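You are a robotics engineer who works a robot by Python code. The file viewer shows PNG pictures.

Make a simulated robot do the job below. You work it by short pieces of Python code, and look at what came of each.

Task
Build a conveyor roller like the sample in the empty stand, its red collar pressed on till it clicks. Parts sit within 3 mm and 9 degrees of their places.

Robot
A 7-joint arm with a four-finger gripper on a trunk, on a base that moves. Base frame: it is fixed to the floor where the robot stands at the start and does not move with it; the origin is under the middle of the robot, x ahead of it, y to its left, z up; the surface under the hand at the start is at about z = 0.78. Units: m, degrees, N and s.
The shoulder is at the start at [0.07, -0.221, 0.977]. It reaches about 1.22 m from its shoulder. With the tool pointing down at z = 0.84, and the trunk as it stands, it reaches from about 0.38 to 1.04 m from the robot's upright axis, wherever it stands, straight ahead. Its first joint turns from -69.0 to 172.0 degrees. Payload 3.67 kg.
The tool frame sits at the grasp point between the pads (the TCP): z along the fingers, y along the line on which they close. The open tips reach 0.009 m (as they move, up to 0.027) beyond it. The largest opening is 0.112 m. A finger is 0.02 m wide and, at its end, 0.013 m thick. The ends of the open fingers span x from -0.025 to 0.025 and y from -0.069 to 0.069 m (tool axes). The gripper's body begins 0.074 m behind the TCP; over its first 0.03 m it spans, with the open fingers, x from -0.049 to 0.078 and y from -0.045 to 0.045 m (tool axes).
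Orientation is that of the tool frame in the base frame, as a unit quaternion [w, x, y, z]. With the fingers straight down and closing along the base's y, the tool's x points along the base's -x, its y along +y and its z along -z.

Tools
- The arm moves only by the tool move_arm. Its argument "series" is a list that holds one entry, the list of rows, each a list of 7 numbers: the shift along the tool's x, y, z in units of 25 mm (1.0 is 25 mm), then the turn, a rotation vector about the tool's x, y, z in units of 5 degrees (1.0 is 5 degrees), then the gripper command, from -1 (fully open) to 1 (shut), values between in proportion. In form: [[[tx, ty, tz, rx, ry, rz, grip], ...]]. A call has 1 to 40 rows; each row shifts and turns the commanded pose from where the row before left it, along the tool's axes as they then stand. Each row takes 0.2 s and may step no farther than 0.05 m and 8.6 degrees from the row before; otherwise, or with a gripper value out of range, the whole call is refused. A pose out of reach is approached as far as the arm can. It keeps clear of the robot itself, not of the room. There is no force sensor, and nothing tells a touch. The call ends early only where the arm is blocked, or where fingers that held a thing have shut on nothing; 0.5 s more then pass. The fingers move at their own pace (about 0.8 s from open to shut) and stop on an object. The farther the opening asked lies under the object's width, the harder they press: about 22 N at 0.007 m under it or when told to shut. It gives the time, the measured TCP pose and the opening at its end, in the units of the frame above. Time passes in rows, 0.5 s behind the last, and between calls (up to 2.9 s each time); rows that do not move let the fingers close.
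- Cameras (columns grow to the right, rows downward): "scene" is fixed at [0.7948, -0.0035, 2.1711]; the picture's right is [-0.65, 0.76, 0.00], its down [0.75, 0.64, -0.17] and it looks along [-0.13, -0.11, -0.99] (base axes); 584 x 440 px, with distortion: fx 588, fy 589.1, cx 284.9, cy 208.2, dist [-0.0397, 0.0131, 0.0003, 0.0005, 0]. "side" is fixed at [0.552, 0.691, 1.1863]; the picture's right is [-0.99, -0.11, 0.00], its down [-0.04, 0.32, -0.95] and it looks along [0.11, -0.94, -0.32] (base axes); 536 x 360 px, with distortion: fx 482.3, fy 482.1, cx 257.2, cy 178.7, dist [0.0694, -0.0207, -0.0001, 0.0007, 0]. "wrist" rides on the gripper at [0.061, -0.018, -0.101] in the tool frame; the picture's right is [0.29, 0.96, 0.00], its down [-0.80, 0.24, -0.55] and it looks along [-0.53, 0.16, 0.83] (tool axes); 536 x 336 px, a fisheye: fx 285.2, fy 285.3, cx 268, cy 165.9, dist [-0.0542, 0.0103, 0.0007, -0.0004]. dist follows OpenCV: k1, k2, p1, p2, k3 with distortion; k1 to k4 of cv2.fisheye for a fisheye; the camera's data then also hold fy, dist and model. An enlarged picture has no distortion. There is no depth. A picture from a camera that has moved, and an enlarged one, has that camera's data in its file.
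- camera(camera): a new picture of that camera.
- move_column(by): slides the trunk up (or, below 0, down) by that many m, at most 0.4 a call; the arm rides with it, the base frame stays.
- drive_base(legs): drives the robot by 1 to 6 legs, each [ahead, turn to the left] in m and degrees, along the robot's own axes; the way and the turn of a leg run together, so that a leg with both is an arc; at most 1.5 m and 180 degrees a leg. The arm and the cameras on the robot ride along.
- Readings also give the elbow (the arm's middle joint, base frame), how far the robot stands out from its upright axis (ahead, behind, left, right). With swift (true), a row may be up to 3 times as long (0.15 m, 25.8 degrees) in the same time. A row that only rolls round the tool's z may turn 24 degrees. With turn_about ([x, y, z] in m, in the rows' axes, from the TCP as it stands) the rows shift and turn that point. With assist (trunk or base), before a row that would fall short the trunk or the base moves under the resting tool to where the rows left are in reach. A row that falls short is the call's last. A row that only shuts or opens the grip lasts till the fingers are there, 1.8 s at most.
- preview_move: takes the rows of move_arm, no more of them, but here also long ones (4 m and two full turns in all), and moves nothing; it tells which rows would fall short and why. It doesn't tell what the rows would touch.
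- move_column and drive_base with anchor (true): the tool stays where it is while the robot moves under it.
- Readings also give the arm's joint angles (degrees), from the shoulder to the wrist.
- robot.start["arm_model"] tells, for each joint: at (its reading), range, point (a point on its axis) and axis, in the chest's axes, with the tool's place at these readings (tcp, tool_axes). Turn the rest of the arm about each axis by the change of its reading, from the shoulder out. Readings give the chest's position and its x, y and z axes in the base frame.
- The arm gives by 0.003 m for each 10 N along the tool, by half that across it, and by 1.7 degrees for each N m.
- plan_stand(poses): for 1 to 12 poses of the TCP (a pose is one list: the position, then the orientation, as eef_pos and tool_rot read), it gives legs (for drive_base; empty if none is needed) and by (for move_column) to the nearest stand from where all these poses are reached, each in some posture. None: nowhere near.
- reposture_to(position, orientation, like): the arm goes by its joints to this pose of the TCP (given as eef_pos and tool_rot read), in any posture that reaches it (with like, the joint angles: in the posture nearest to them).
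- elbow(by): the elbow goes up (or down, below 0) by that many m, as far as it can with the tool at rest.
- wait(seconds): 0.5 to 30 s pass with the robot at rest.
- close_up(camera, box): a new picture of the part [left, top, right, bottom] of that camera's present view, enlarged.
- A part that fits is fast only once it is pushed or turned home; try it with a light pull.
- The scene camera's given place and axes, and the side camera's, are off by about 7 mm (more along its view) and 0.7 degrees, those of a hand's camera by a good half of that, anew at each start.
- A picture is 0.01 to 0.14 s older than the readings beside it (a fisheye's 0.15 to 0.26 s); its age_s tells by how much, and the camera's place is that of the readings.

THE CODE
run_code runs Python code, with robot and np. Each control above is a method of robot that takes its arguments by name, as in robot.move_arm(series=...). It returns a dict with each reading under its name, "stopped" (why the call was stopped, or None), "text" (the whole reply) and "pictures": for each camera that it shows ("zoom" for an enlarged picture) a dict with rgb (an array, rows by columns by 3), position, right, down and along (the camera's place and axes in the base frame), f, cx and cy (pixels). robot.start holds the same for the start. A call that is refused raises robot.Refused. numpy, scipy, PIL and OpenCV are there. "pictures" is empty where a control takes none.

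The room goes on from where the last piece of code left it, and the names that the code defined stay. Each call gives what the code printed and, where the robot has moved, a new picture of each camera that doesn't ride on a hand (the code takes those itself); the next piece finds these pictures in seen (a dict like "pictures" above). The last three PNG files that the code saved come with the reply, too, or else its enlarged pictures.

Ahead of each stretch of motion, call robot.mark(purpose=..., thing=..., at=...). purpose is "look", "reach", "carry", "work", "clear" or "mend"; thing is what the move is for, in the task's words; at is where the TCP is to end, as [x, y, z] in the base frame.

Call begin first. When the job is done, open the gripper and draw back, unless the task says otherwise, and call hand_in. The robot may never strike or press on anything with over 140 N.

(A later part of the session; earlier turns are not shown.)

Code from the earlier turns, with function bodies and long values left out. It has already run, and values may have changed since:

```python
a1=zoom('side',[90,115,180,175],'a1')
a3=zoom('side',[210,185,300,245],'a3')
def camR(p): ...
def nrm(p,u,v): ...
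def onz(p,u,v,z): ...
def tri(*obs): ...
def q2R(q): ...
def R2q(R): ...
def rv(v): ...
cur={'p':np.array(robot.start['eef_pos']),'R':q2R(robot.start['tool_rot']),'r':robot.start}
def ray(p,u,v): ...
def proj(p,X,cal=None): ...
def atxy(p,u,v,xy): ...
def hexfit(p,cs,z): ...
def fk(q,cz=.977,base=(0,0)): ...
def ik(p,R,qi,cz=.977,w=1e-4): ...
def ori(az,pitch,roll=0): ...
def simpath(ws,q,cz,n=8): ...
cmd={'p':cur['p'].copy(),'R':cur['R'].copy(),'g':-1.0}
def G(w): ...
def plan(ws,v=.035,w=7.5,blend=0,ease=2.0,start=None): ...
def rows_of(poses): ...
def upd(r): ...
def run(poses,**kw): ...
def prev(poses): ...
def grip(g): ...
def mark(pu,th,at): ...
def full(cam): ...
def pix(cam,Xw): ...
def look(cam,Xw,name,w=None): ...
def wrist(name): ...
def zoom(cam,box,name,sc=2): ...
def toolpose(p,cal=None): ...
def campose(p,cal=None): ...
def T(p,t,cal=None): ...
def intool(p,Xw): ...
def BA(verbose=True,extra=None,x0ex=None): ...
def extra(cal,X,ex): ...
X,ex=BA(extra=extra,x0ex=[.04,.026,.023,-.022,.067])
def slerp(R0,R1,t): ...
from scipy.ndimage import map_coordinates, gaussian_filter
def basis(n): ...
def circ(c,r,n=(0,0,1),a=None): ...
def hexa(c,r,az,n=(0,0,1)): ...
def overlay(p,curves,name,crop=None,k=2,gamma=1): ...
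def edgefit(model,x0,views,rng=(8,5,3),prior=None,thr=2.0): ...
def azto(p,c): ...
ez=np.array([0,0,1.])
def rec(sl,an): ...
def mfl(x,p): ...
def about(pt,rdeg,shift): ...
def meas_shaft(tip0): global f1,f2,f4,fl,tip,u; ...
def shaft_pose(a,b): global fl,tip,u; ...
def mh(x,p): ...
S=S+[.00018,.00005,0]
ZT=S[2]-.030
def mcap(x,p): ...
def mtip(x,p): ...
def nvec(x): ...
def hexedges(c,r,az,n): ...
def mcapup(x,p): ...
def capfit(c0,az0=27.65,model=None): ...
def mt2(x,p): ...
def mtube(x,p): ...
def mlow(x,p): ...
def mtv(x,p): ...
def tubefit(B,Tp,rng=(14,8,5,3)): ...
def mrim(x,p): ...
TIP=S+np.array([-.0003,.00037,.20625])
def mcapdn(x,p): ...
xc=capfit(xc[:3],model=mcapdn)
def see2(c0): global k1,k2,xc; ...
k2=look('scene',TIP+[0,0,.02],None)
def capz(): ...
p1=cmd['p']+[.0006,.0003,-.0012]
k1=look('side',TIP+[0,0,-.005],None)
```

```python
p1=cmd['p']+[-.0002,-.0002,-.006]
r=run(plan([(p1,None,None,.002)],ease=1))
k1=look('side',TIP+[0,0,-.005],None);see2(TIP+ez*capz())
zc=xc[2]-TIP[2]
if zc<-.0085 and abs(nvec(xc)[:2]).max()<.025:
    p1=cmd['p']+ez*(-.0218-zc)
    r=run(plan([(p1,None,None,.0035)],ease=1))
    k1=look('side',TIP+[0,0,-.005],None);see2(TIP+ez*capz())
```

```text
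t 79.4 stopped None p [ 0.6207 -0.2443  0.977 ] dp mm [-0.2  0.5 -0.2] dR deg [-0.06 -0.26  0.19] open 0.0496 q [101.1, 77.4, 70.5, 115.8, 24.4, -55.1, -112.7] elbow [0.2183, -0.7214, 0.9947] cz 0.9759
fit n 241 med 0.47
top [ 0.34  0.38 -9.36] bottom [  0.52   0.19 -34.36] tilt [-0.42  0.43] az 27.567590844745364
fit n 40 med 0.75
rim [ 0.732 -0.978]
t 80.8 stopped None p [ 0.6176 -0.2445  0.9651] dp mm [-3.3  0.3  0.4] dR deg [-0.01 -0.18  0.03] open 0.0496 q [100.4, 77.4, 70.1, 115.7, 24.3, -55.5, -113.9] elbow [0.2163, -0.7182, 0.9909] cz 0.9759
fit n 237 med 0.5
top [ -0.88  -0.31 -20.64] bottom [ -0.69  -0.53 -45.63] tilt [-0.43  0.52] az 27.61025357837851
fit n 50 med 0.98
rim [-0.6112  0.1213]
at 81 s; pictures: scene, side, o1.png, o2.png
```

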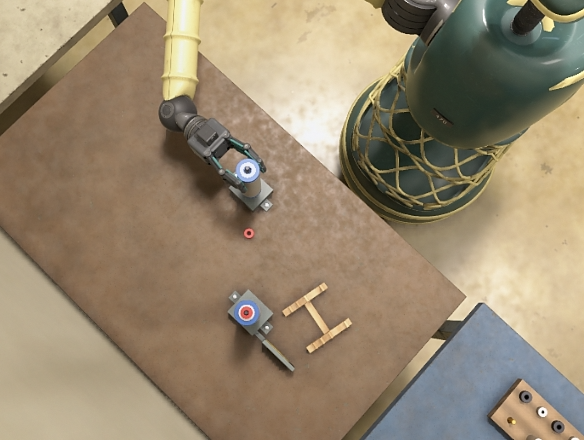

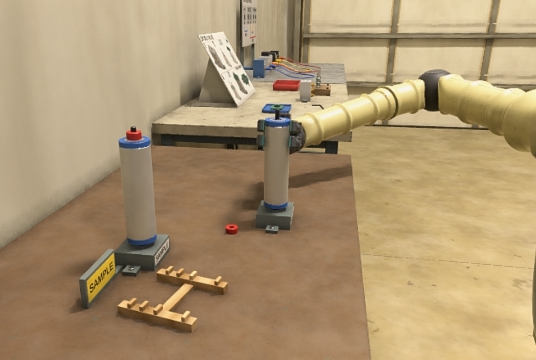

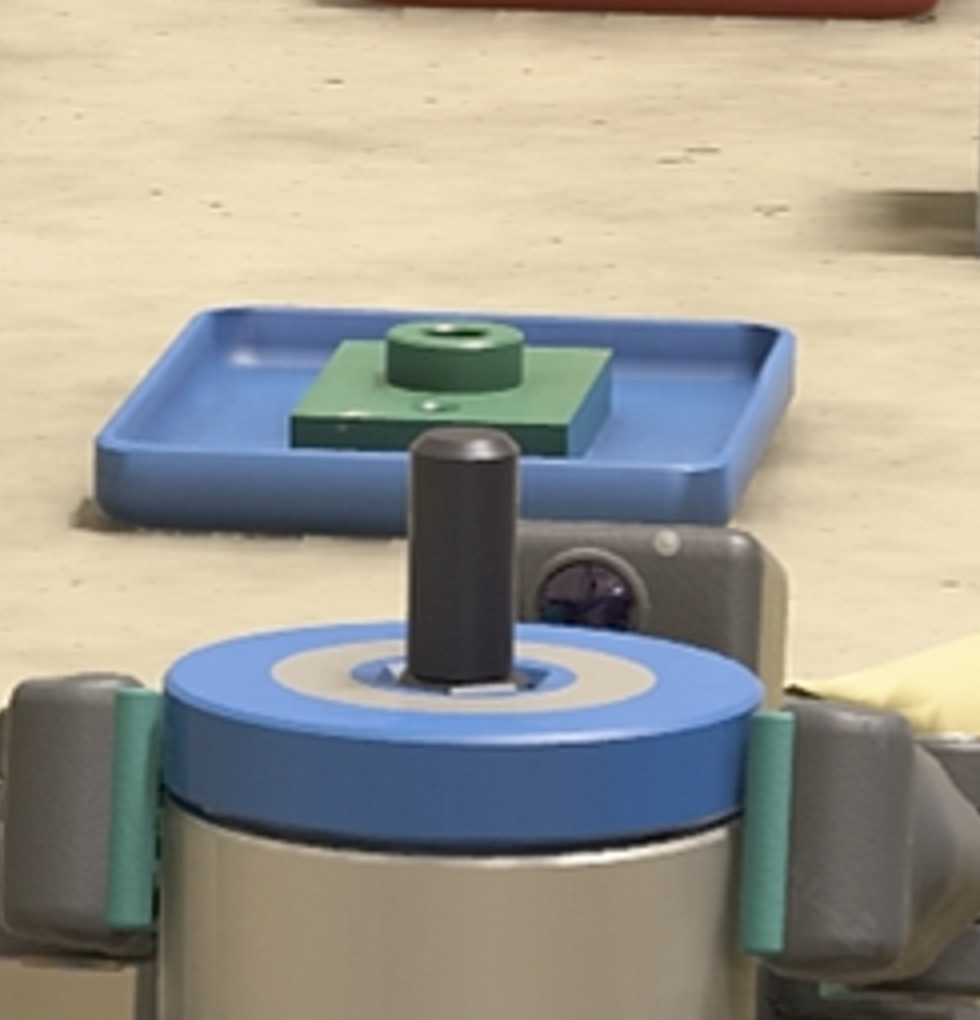

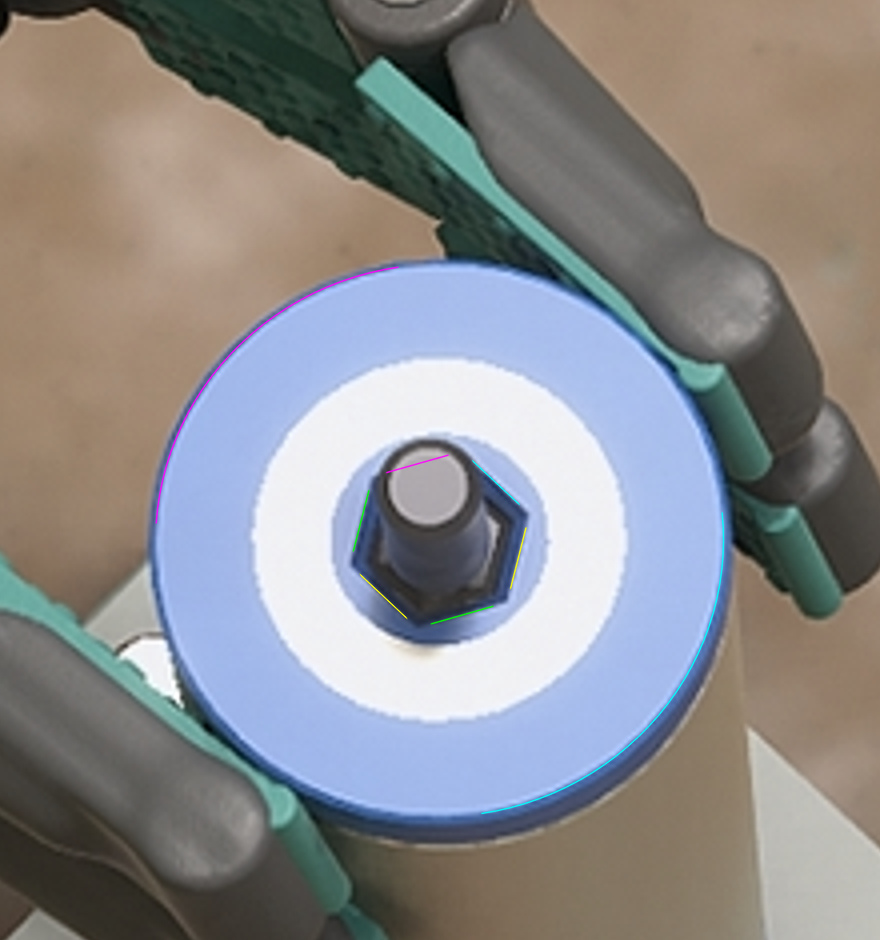

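```python
p1=cmd['p']-ez*.0015
run([(p1,cmd['R'],1.0)]*2)
def mcol(x,p):
    a=azto(p,x[:3])
    if p['cam']=='scene': return [circ(x[:3],x[3],ez,a+180+np.arange(-80,81,5)),circ(x[:3],x[4],ez,np.arange(0,360,10))]
    return [circ(x[:3],x[3],ez,a+180+np.arange(-70,71,5))]
kc=look('scene',X['col'],None)
xx=edgefit(mcol,[*X['col'],.0118,.0052],[kc,a3]);print(xx,xx[2]-ZT);CO=xx[:3]
psg=103;Rg=ori(psg,45,-180);h=np.array([np.cos(np.radians(psg)),np.sin(np.radians(psg)),0]);lat=np.cross(ez,h)
pg=np.array([CO[0],CO[1],ZT+.0015])+h*.002-Rg@[.025,0,.027];print(pg)
R0=cmd['R'].copy();pb=cmd['p']+[0,-.068,0]
st=dict(cmd);st['g']=G(.064)
P=[(cmd['p'],R0,G(.064))]+plan([(pb,None,None,.022),([.725,-.285,.93],slerp(R0,Rg,.6),G(.04)),(pg-h*.012+ez*.035,Rg,G(.038)),(pg+ez*.003,None,None,.012)],blend=2,start=st)
if 'every row is in reach' in prev(P)['text']:
    mark('clear','upper blue cap',pb);run(P[:1])
    mark('reach','red collar',pg);r=run(P[1:])
    t2=look('scene',S+[0,0,.2],None);t3=look('side',S+[0,0,.19],'t3')
    k1=look('side',CO+[0,0,.015],'k1');k2=look('scene',CO,'k2')
```

```text
t 81.2 stopped None p [ 0.6192 -0.2445  0.9647] dp mm [-1.7  0.3  1.5] dR deg [ 0.05 -0.25  0.07] open 0.0496 q [100.3, 77.4, 70.0, 115.7, 24.4, -55.6, -114.1] elbow [0.2163, -0.7182, 0.9909] cz 0.976
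fit n 98 med 0.25
[ 0.7016 -0.1685  0.792   0.0114  0.0053] 0.012219915578769225
[ 0.7015 -0.168   0.8181]
18 every row is in reach
t 81.8 stopped None p [ 0.6187 -0.2443  0.9637] dp mm [-2.2  0.5  0.5] dR deg [-0.23  0.15  0.19] open 0.0636 q [100.4, 77.4, 69.9, 115.8, 24.1, -55.3, -113.6] elbow [0.2163, -0.7182, 0.9909] cz 0.9759
t 85.5 stopped None p [ 0.6995 -0.1685  0.8216] dp mm [-2.  -0.5  0.5] dR deg [ 0.16  0.13 -0.13] open 0.0386 q [113.8, 54.3, 58.4, 104.5, -33.8, -57.2, -77.2] elbow [0.3807, -0.6247, 1.0913] cz 0.9764
at 86 s; pictures: scene, side, t3.png, k1.png, k2.png
```

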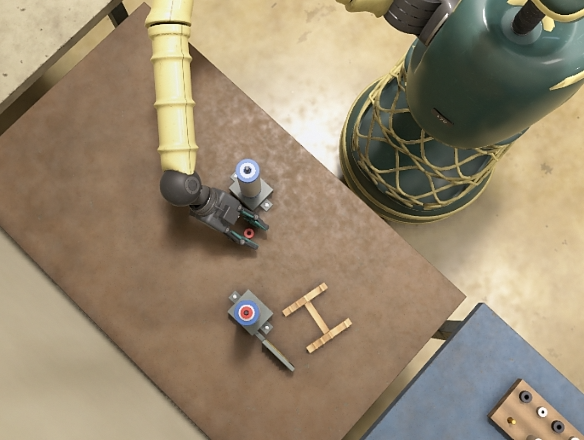

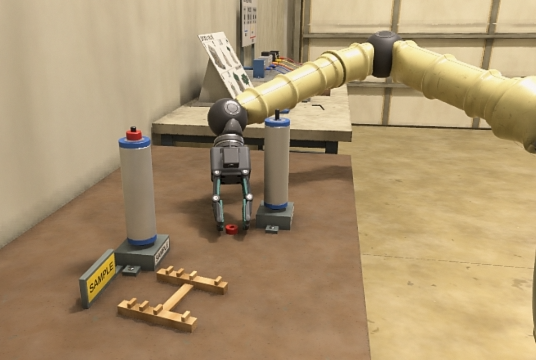

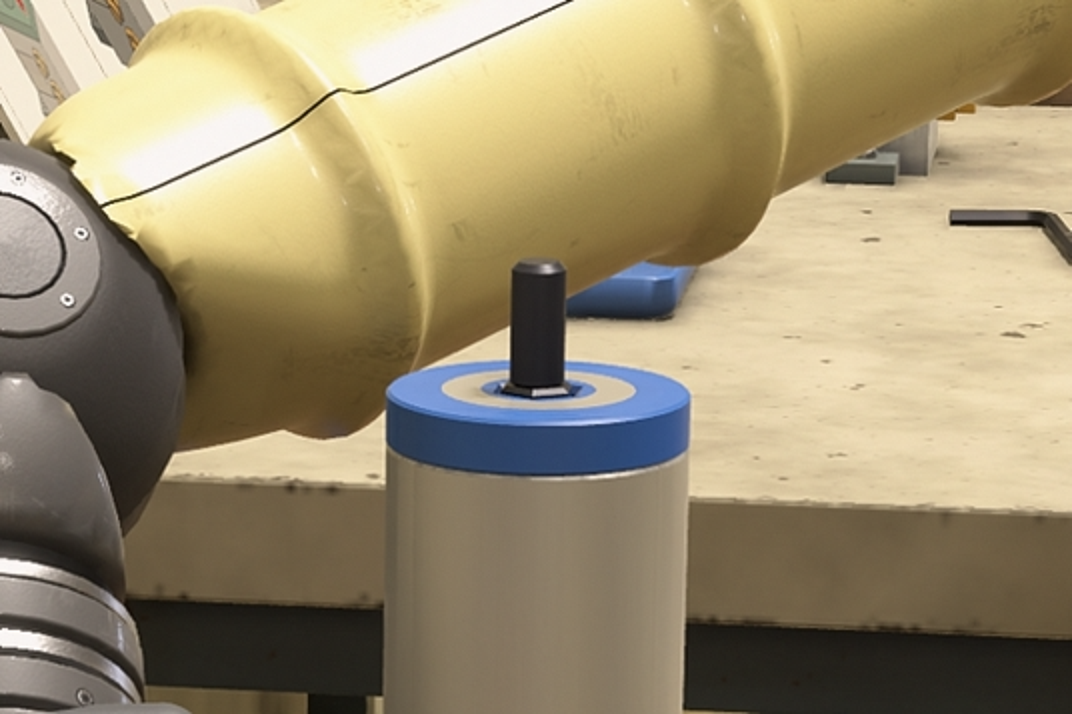

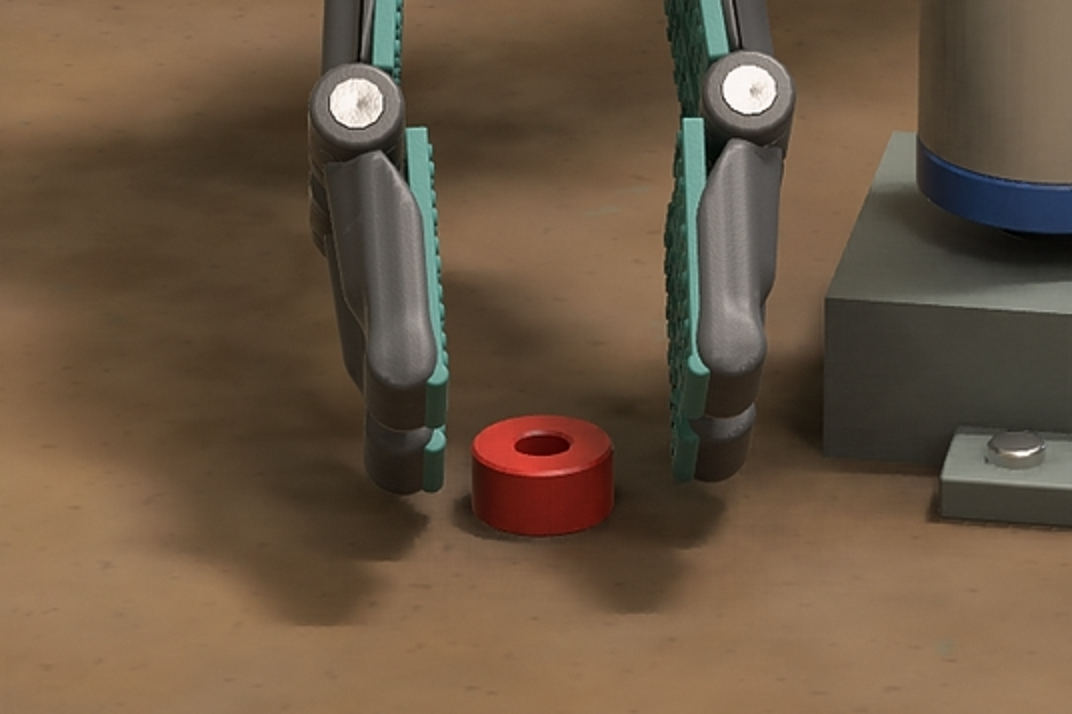

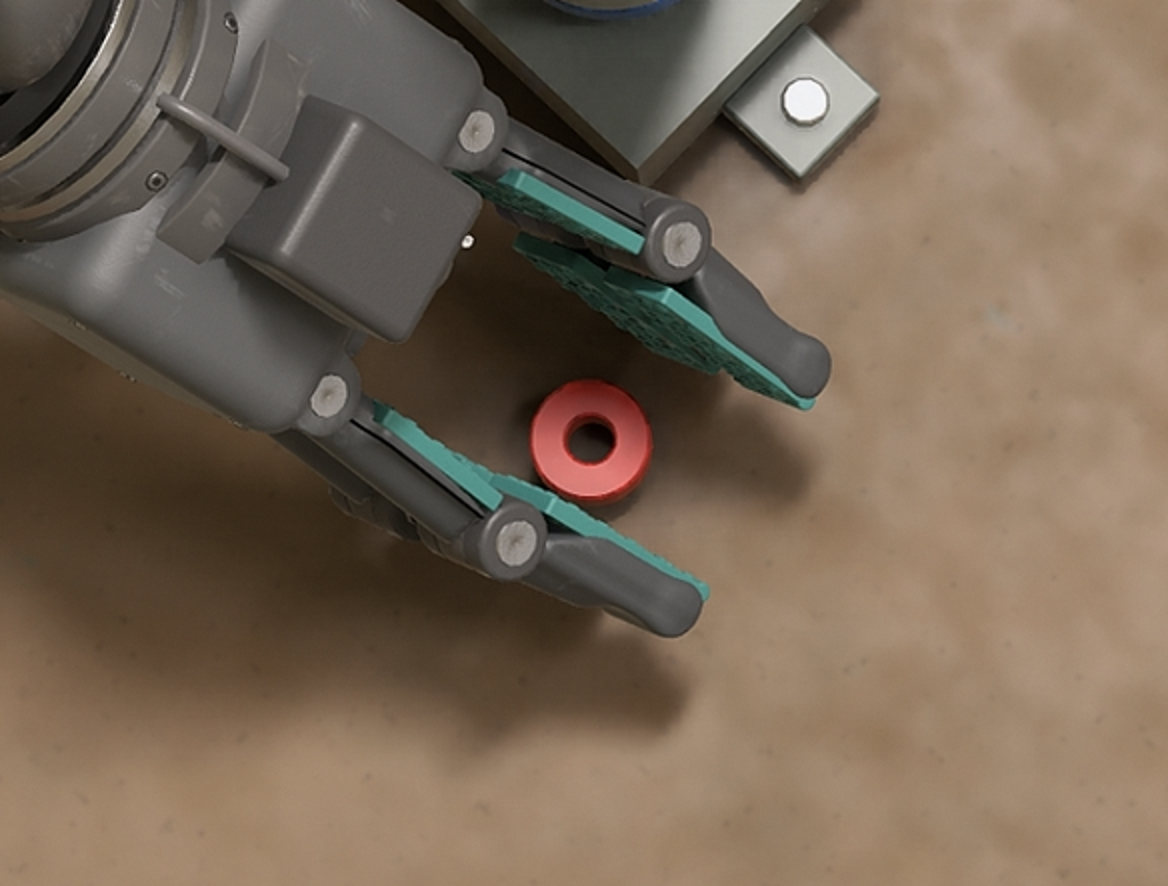

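```python
TIP=edgefit(mtip,TIP,[t2,t3]);print('tip',(TIP-S)*1000)
xcap=edgefit(mcapdn,[*(TIP-ez*.0215),0,0,.0277],[t2,t3]);print('cap top',(xcap[:3]-S)*1000)
pa,e=tri((k1,356,102),(k2,516,543));pb,e2_=tri((k1,749,89),(k2,681,243))
B=np.array([h,lat,ez]);c0=np.array([CO[0],CO[1],ZT])
cc=B@((pa+pb)/2+cmd['R']@[.0512,0,.049]-c0);print('corner',cc*1000,e,e2_)
p1=cmd['p']+B.T@(np.array([.002,0,.0013])-cc)
mark('reach','red collar',p1)
r=run(plan([(p1,None,G(.032),.003)],ease=1)+[(p1,cmd['R'],1.0)])
k1=look('side',CO+[0,0,.015],'k1');k2=look('scene',CO,'k2');k3=look('wrist',CO,'k3',130)
```

```text
fit n 67 med 0.51
tip [ -0.4986  -0.0593 205.1726]
fit n 237 med 0.62
cap top [ -0.7331  -0.1267 184.4752]
corner [2.2358 2.4289 5.1236] [np.float64(0.12), np.float64(0.12)] [np.float64(0.19), np.float64(0.19)]
t 86.7 stopped None p [ 0.7013 -0.167   0.8172] dp mm [-2.6  0.7 -0.1] dR deg [ 0.26  0.19 -0.02] open 0.0242 q [113.4, 54.0, 58.4, 104.0, -33.6, -57.1, -77.7] elbow [0.3811, -0.6246, 1.0886] cz 0.9764
at 87 s; pictures: scene, side, k1.png, k2.png, k3.png
```

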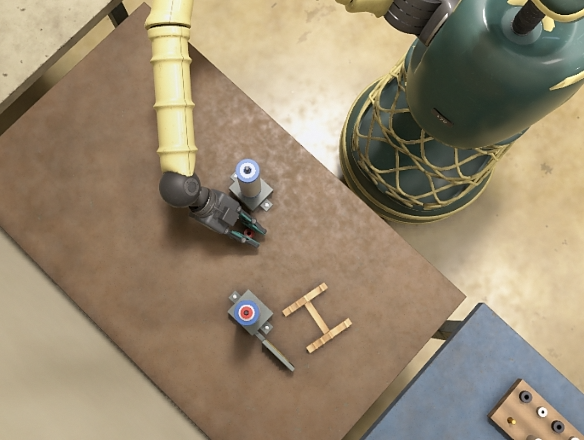

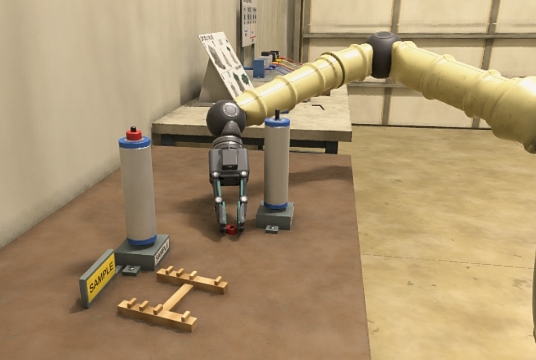

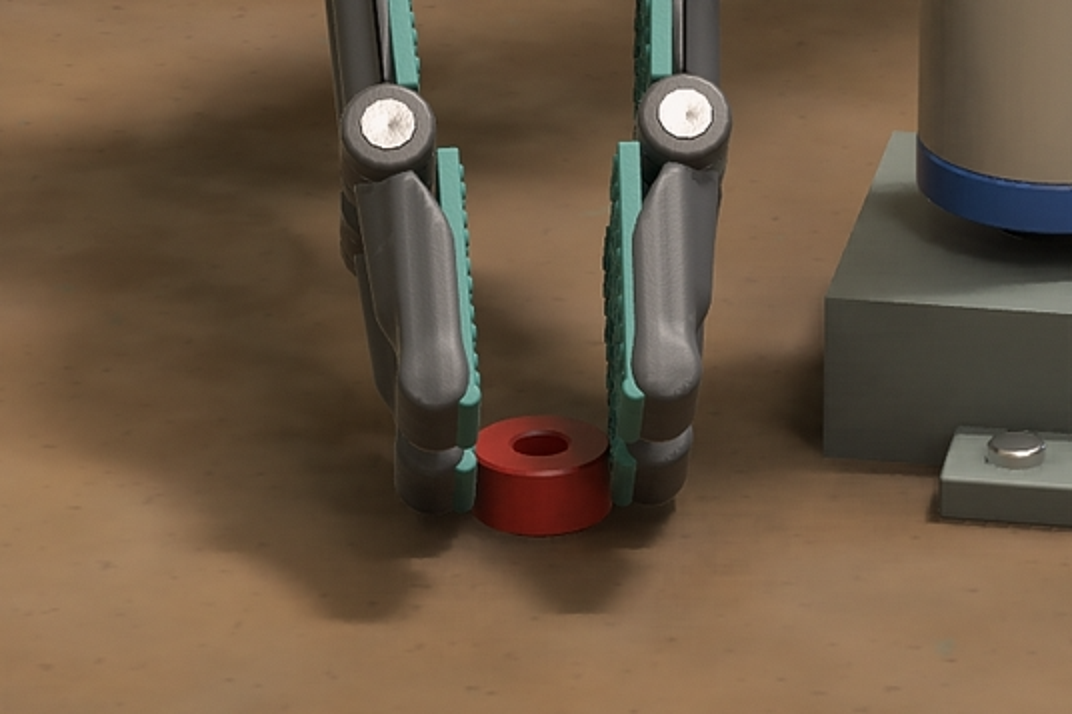

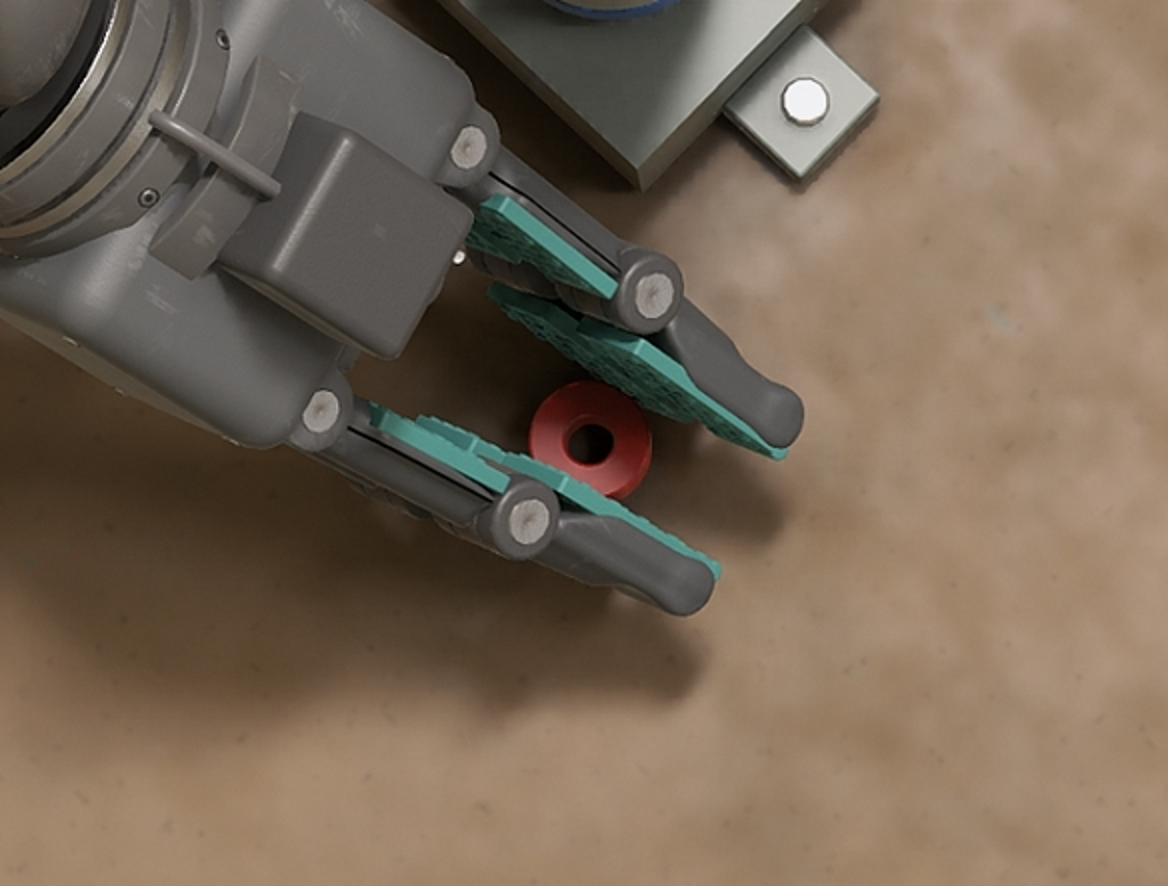

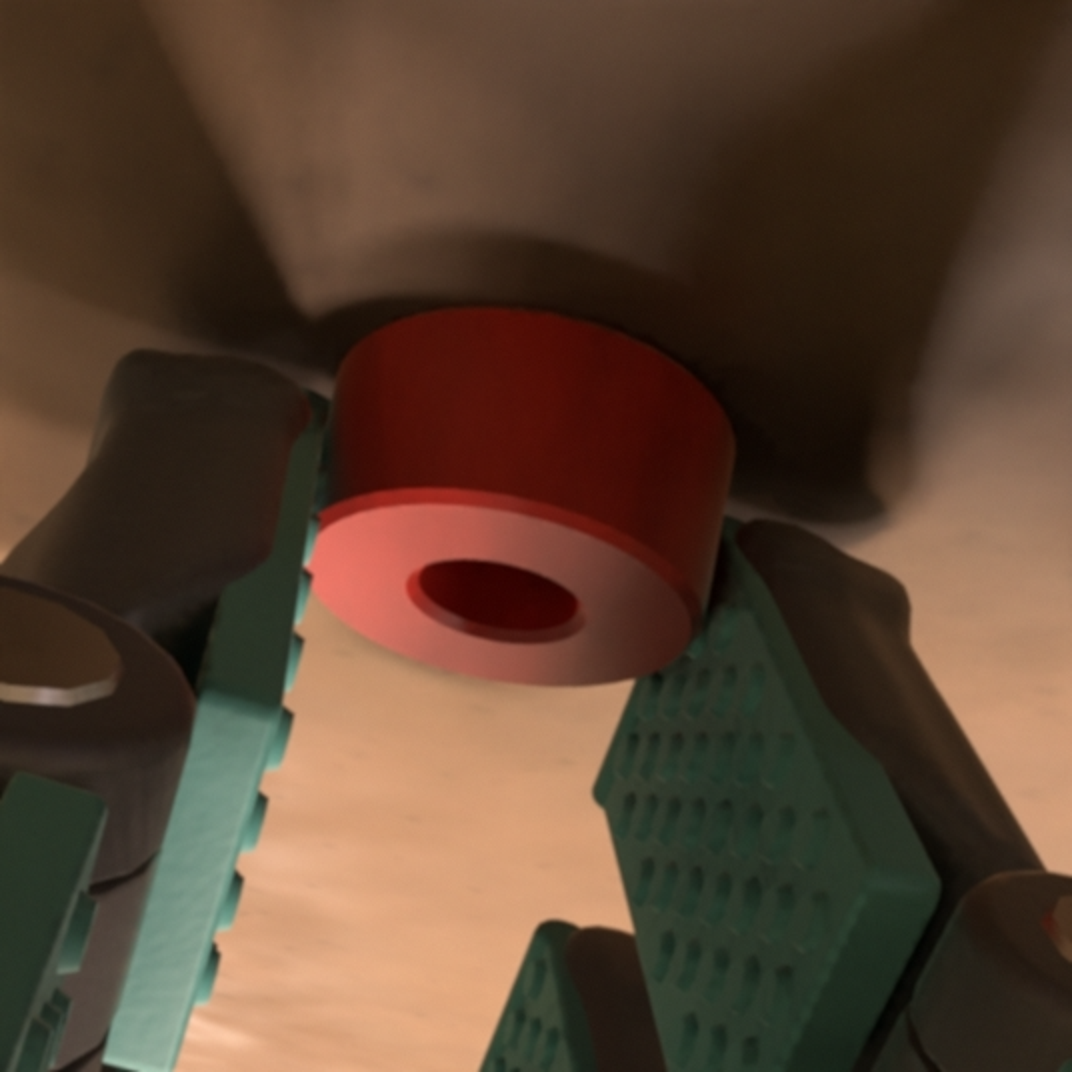

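```python
TIP[2]=S[2]+.2061;TIP[:2]=edgefit(mt2,TIP[:2],[t2]);print((TIP-S)*1000)
kg=k3
ct=cmd['R'].T@(CO+[.0005,0,0]-cmd['p']);Rp=ori(82,45,-180)
pp=TIP+ez*(.012+.005)-Rp@ct
P=plan([(cmd['p']+ez*.03,None,None,.02),(cmd['p']+[0,-.015,.20],None),(pp+[.035,.015,.022],slerp(cmd['R'],Rp,.7)),(pp+ez*.018,Rp,None,.02),(pp,None,None,.008)],blend=1.5,ease=1.5,v=.04)
if 'every row is in reach' in prev(P)['text']:
    mark('carry','red collar',pp-ez*.025);r=run(P)
    k1=look('side',TIP+[0,0,.0],'k1');k2=look('scene',TIP+[0,0,.02],'k2');k3=look('wrist',TIP+ez*.012,'k3',130)
```

```text
fit n 32 med 0.15
[ -0.4461   0.1147 206.1   ]
14 every row is in reach
t 90.0 stopped None p [ 0.621  -0.2332  1.0599] dp mm [-1.1 -0.4  1.8] dR deg [-0.07  0.18  0.17] open 0.0242 q [140.9, 67.0, 57.9, 114.3, -37.1, -62.8, -44.5] elbow [0.2286, -0.6892, 1.1459] cz 0.9766
at 90 s; pictures: scene, side, k1.png, k2.png, k3.png
```

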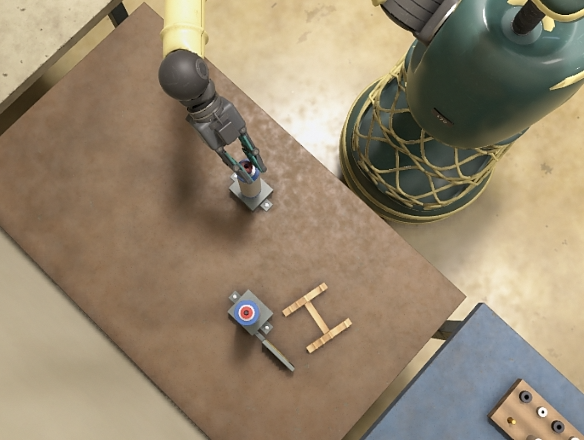

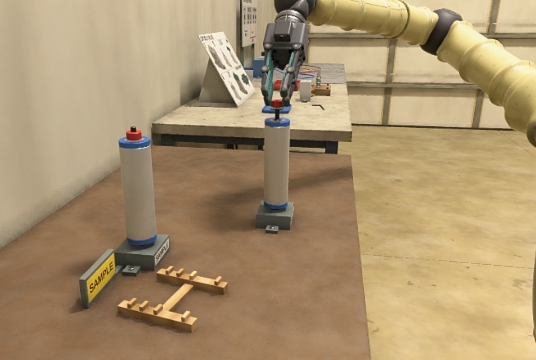

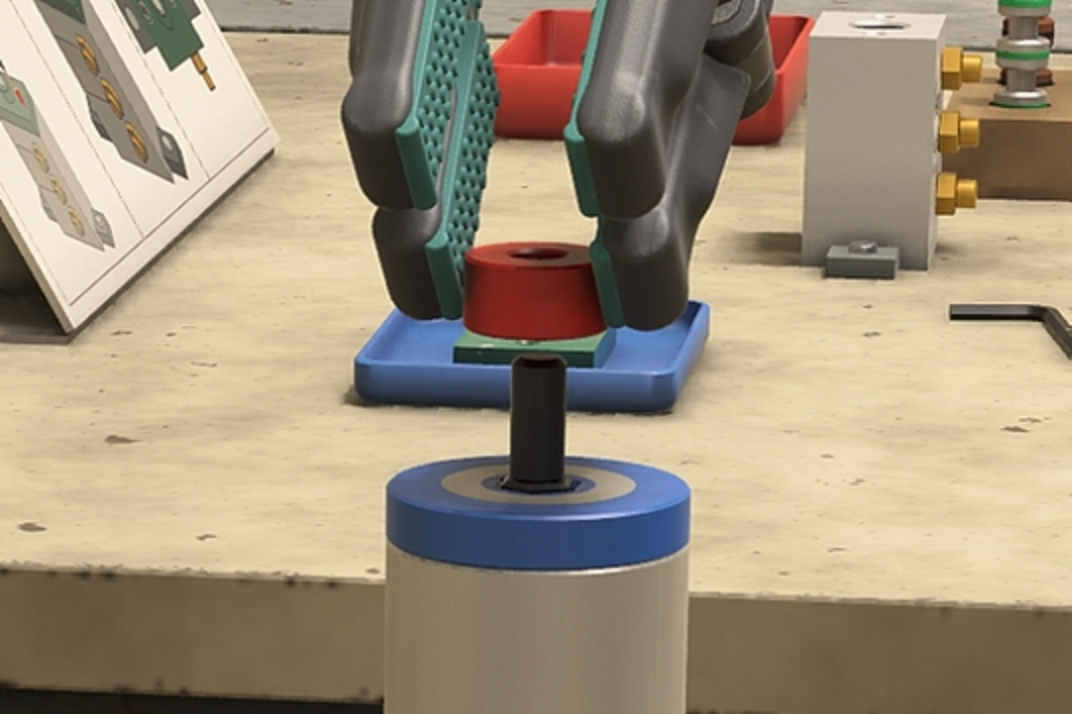

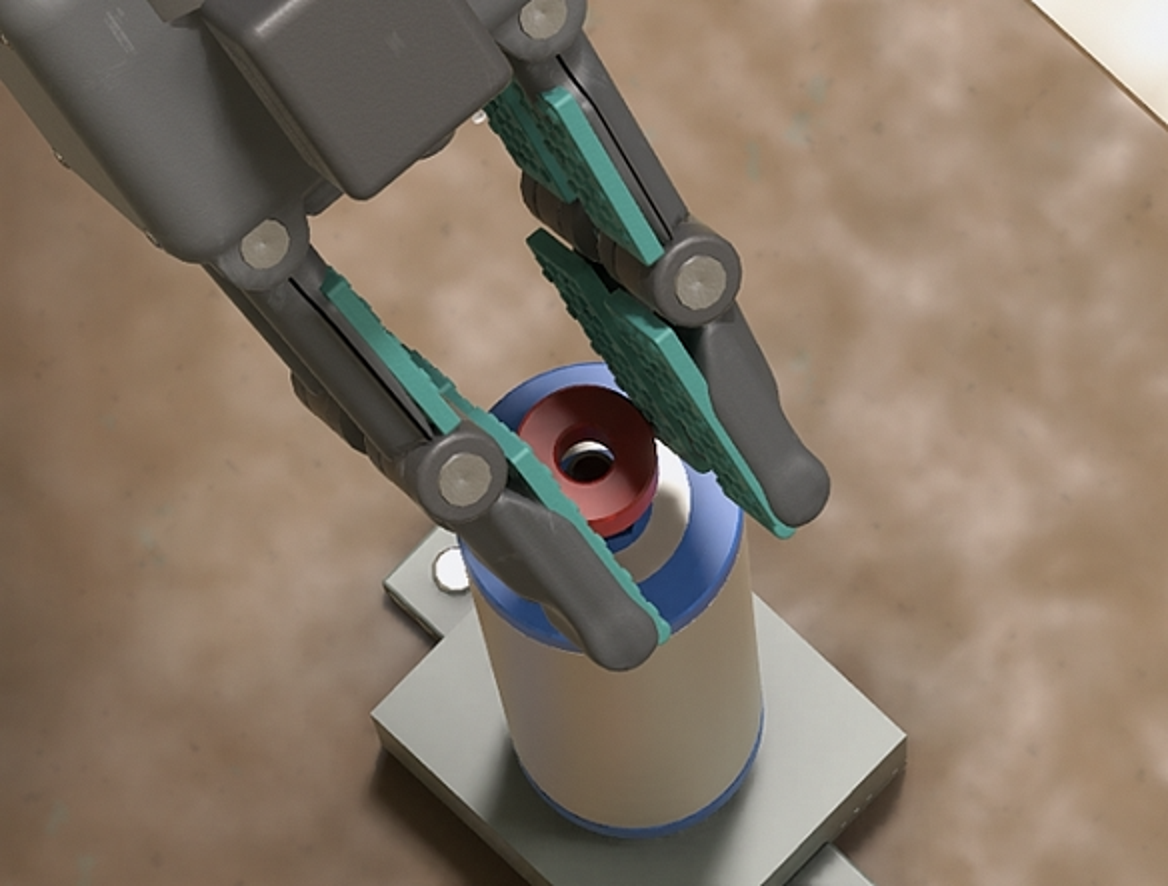

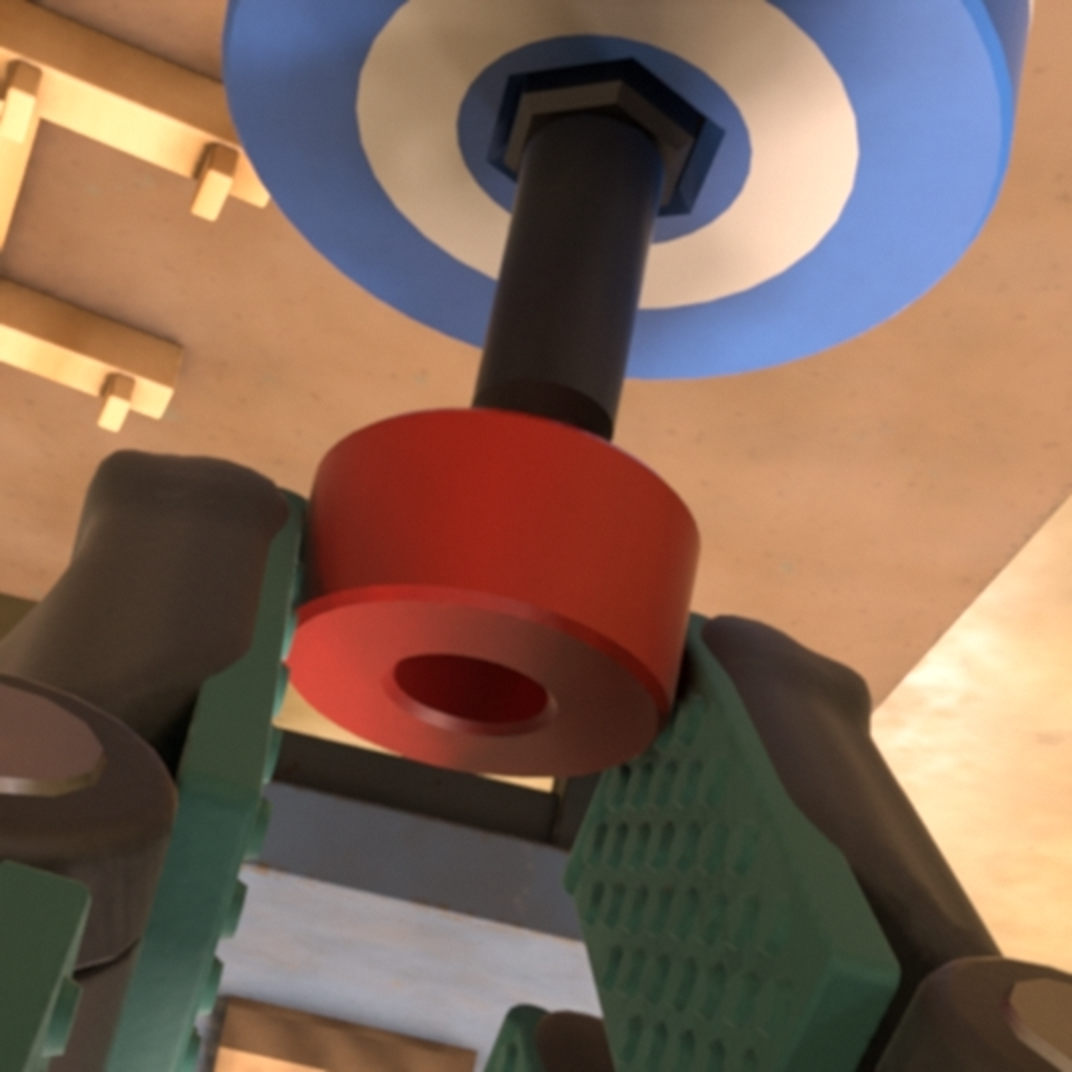

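```python
def mco(x,p):
    c=x[:3];a=azto(p,TIP)
    if p['cam']=='scene': return [circ(c-ez*.0005,.012,ez,np.arange(205,285,3)),circ(c-ez*.0115,.012,ez,np.arange(55,125,3))]
    return [circ(c,.0114,ez,a+180+np.arange(-45,60,4)),circ(c-ez*.0116,.0118,ez,a+np.arange(-75,55,3))]
def colz():
    best=[]
    for z in np.arange(-.012,.022,.0004):
        C=np.vstack(mco(TIP+ez*z,k1));U=(proj(k1,C)+.5)/2-.5;I=k1['rgb'].astype(float);red=(I[...,0]-I[...,1])/(I.sum(-1)+20)
        sg=np.r_[np.ones(len(mco(TIP,k1)[0])),-np.ones(len(mco(TIP,k1)[1]))]
        best.append((((map_coordinates(red,[U[:,1]+1.5,U[:,0]],order=1)-map_coordinates(red,[U[:,1]-1.5,U[:,0]],order=1))*sg).mean(),z))
    return max(best)[1]
def colfit():
    x=edgefit(mco,TIP+ez*colz(),[k1,k2],rng=(9,5,3));print('collar top - tip',((x-TIP)*1000).round(2),'over stand',round((x[2]-S[2])*1000,2));return x
def see3():
    global k1,k2,k3,xo
    k1=look('side',TIP+[0,0,.0],None);k2=look('scene',TIP+[0,0,.02],None);k3=look('wrist',cur['p']+cur['R']@[.022,0,.022],'k3',130)
    xo=colfit();overlay(k1,mco(xo,k1),'o1',(340,190,740,600),2);overlay(k2,mco(xo,k2),'o2',(440,340,760,660),3,.7)
xo=colfit()
SAT=X['sa_top']
print('sample collar top over stand',(edgefit(lambda x,p:[circ([SAT[0],SAT[1],x[0]-.0116],.0118,ez,azto(p,SAT)+np.arange(-70,70,3)),circ([SAT[0],SAT[1],x[0]],.0114,ez,azto(p,SAT)+180+np.arange(30,70,3)),circ([SAT[0],SAT[1],x[0]],.0114,ez,azto(p,SAT)+180-np.arange(30,70,3))],[S[2]+.1973],[a1])-S[2])*1000)
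if np.linalg.norm((xo-TIP)[:2])<.003:
    p1=cmd['p']+(TIP+ez*.0135-xo)
    r=run(plan([(p1,None,None,.002),(p1-ez*.002,None,None,.002)],ease=1));see3()
```

```text
fit n 116 med 0.64
collar top - tip [ 0.74 -0.   16.49] over stand 222.59
fit n 42 med 0.78
sample collar top over stand [197.5097]
t 91.0 stopped None p [ 0.6207 -0.234   1.054 ] dp mm [-0.6 -1.2  0.8] dR deg [-0.07  0.18  0.17] open 0.0242 q [140.7, 67.2, 57.6, 114.7, -37.4, -62.5, -44.6] elbow [0.2302, -0.6916, 1.1412] cz 0.9766
fit n 118 med 0.71
collar top - tip [ 0.29 -0.12 11.38] over stand 217.48
at 91 s; pictures: scene, side, k3.png, o1.png, o2.png
```

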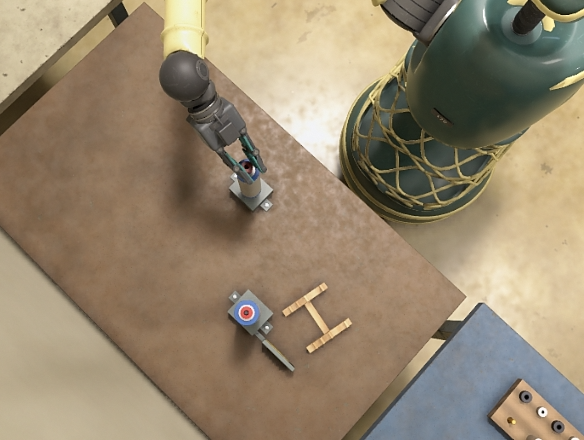

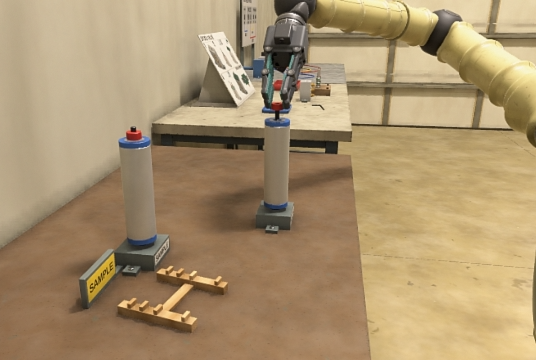

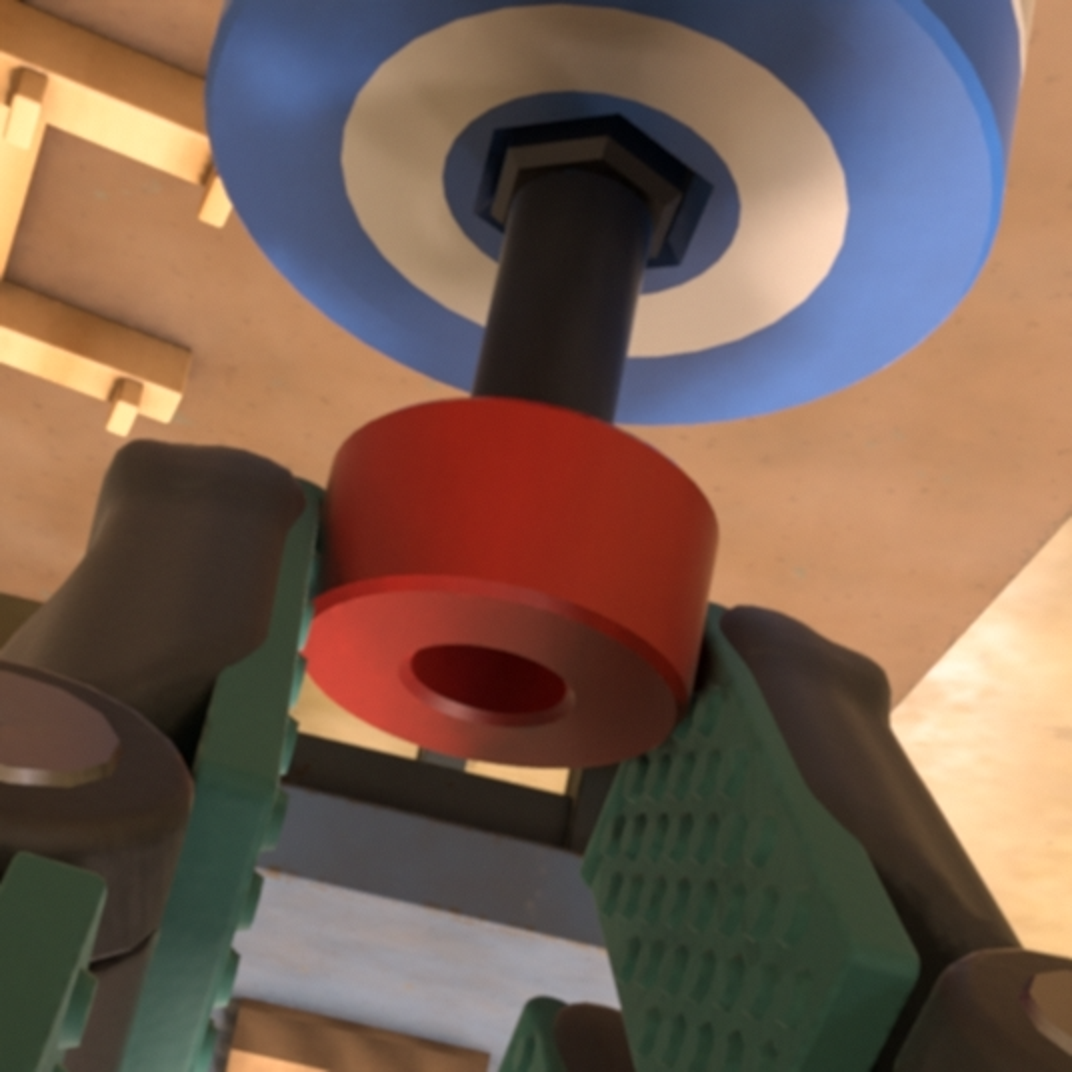

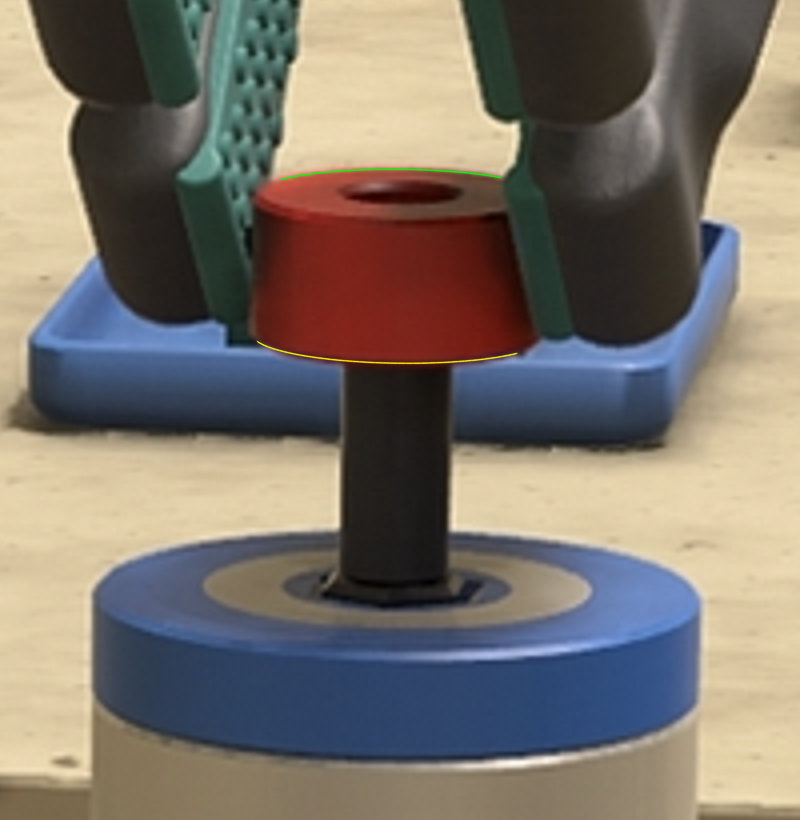

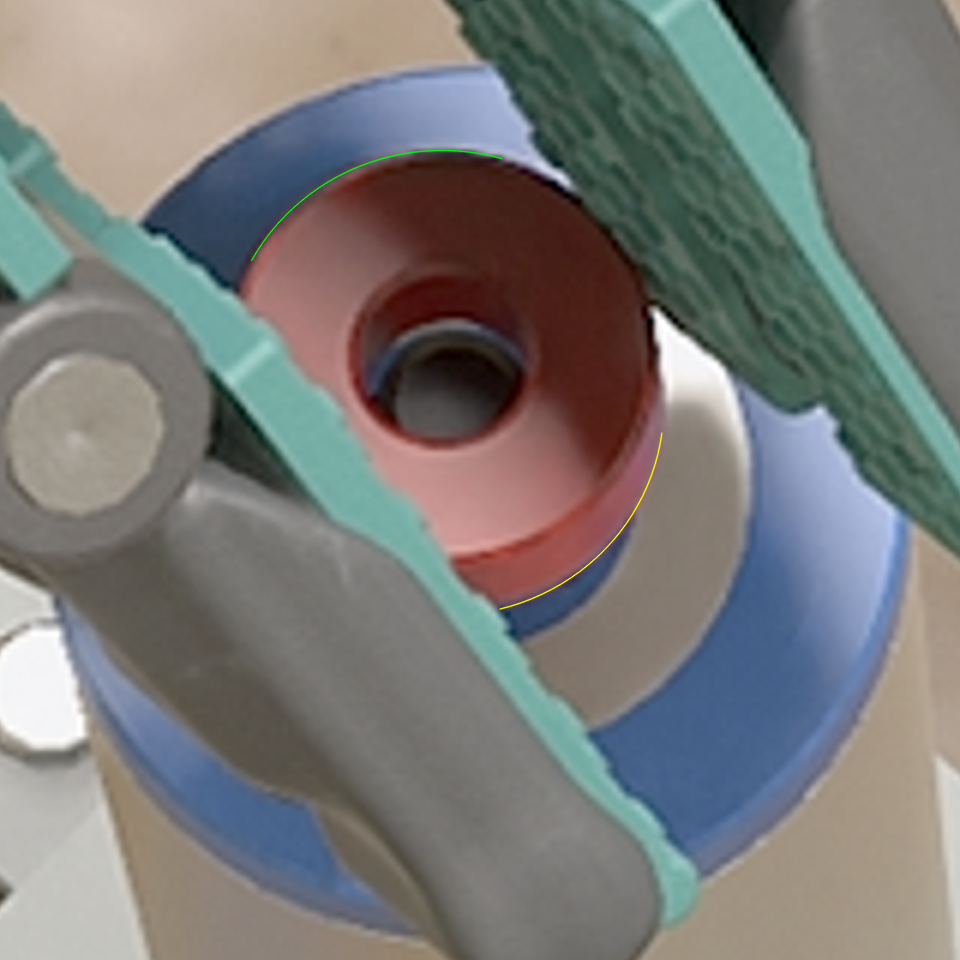

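```python
p1=cmd['p']+[-.0002,.0001,-.006]
r=run(plan([(p1,None,None,.002)],ease=1));see3()
if xo[2]-TIP[2]<.0068:
    p1=cmd['p']+ez*(S[2]+.1975-xo[2])
    mark('work','red collar',p1)
    r=run(plan([(p1,None,None,.003)],ease=1));see3()
```

```text
t 92.1 stopped None p [ 0.6196 -0.2337  1.0471] dp mm [-1.5 -1.  -0.1] dR deg [-0.07  0.18  0.17] open 0.0242 q [140.4, 67.4, 57.3, 115.1, -37.7, -61.9, -44.8] elbow [0.2287, -0.691, 1.1433] cz 0.9766
fit n 120 med 0.83
collar top - tip [0.27 0.38 4.09] over stand 210.19
t 93.7 stopped None p [ 0.6203 -0.2331  1.0358] dp mm [-0.8 -0.4  1.3] dR deg [-0.07  0.18  0.17] open 0.0242 q [139.9, 67.7, 56.7, 115.6, -38.2, -61.1, -45.2] elbow [0.2318, -0.6909, 1.1371] cz 0.9766
fit n 93 med 0.73
collar top - tip [ 0.41 -0.82 -7.02] over stand 199.08
at 94 s; pictures: scene, side, k3.png, o1.png, o2.png
```

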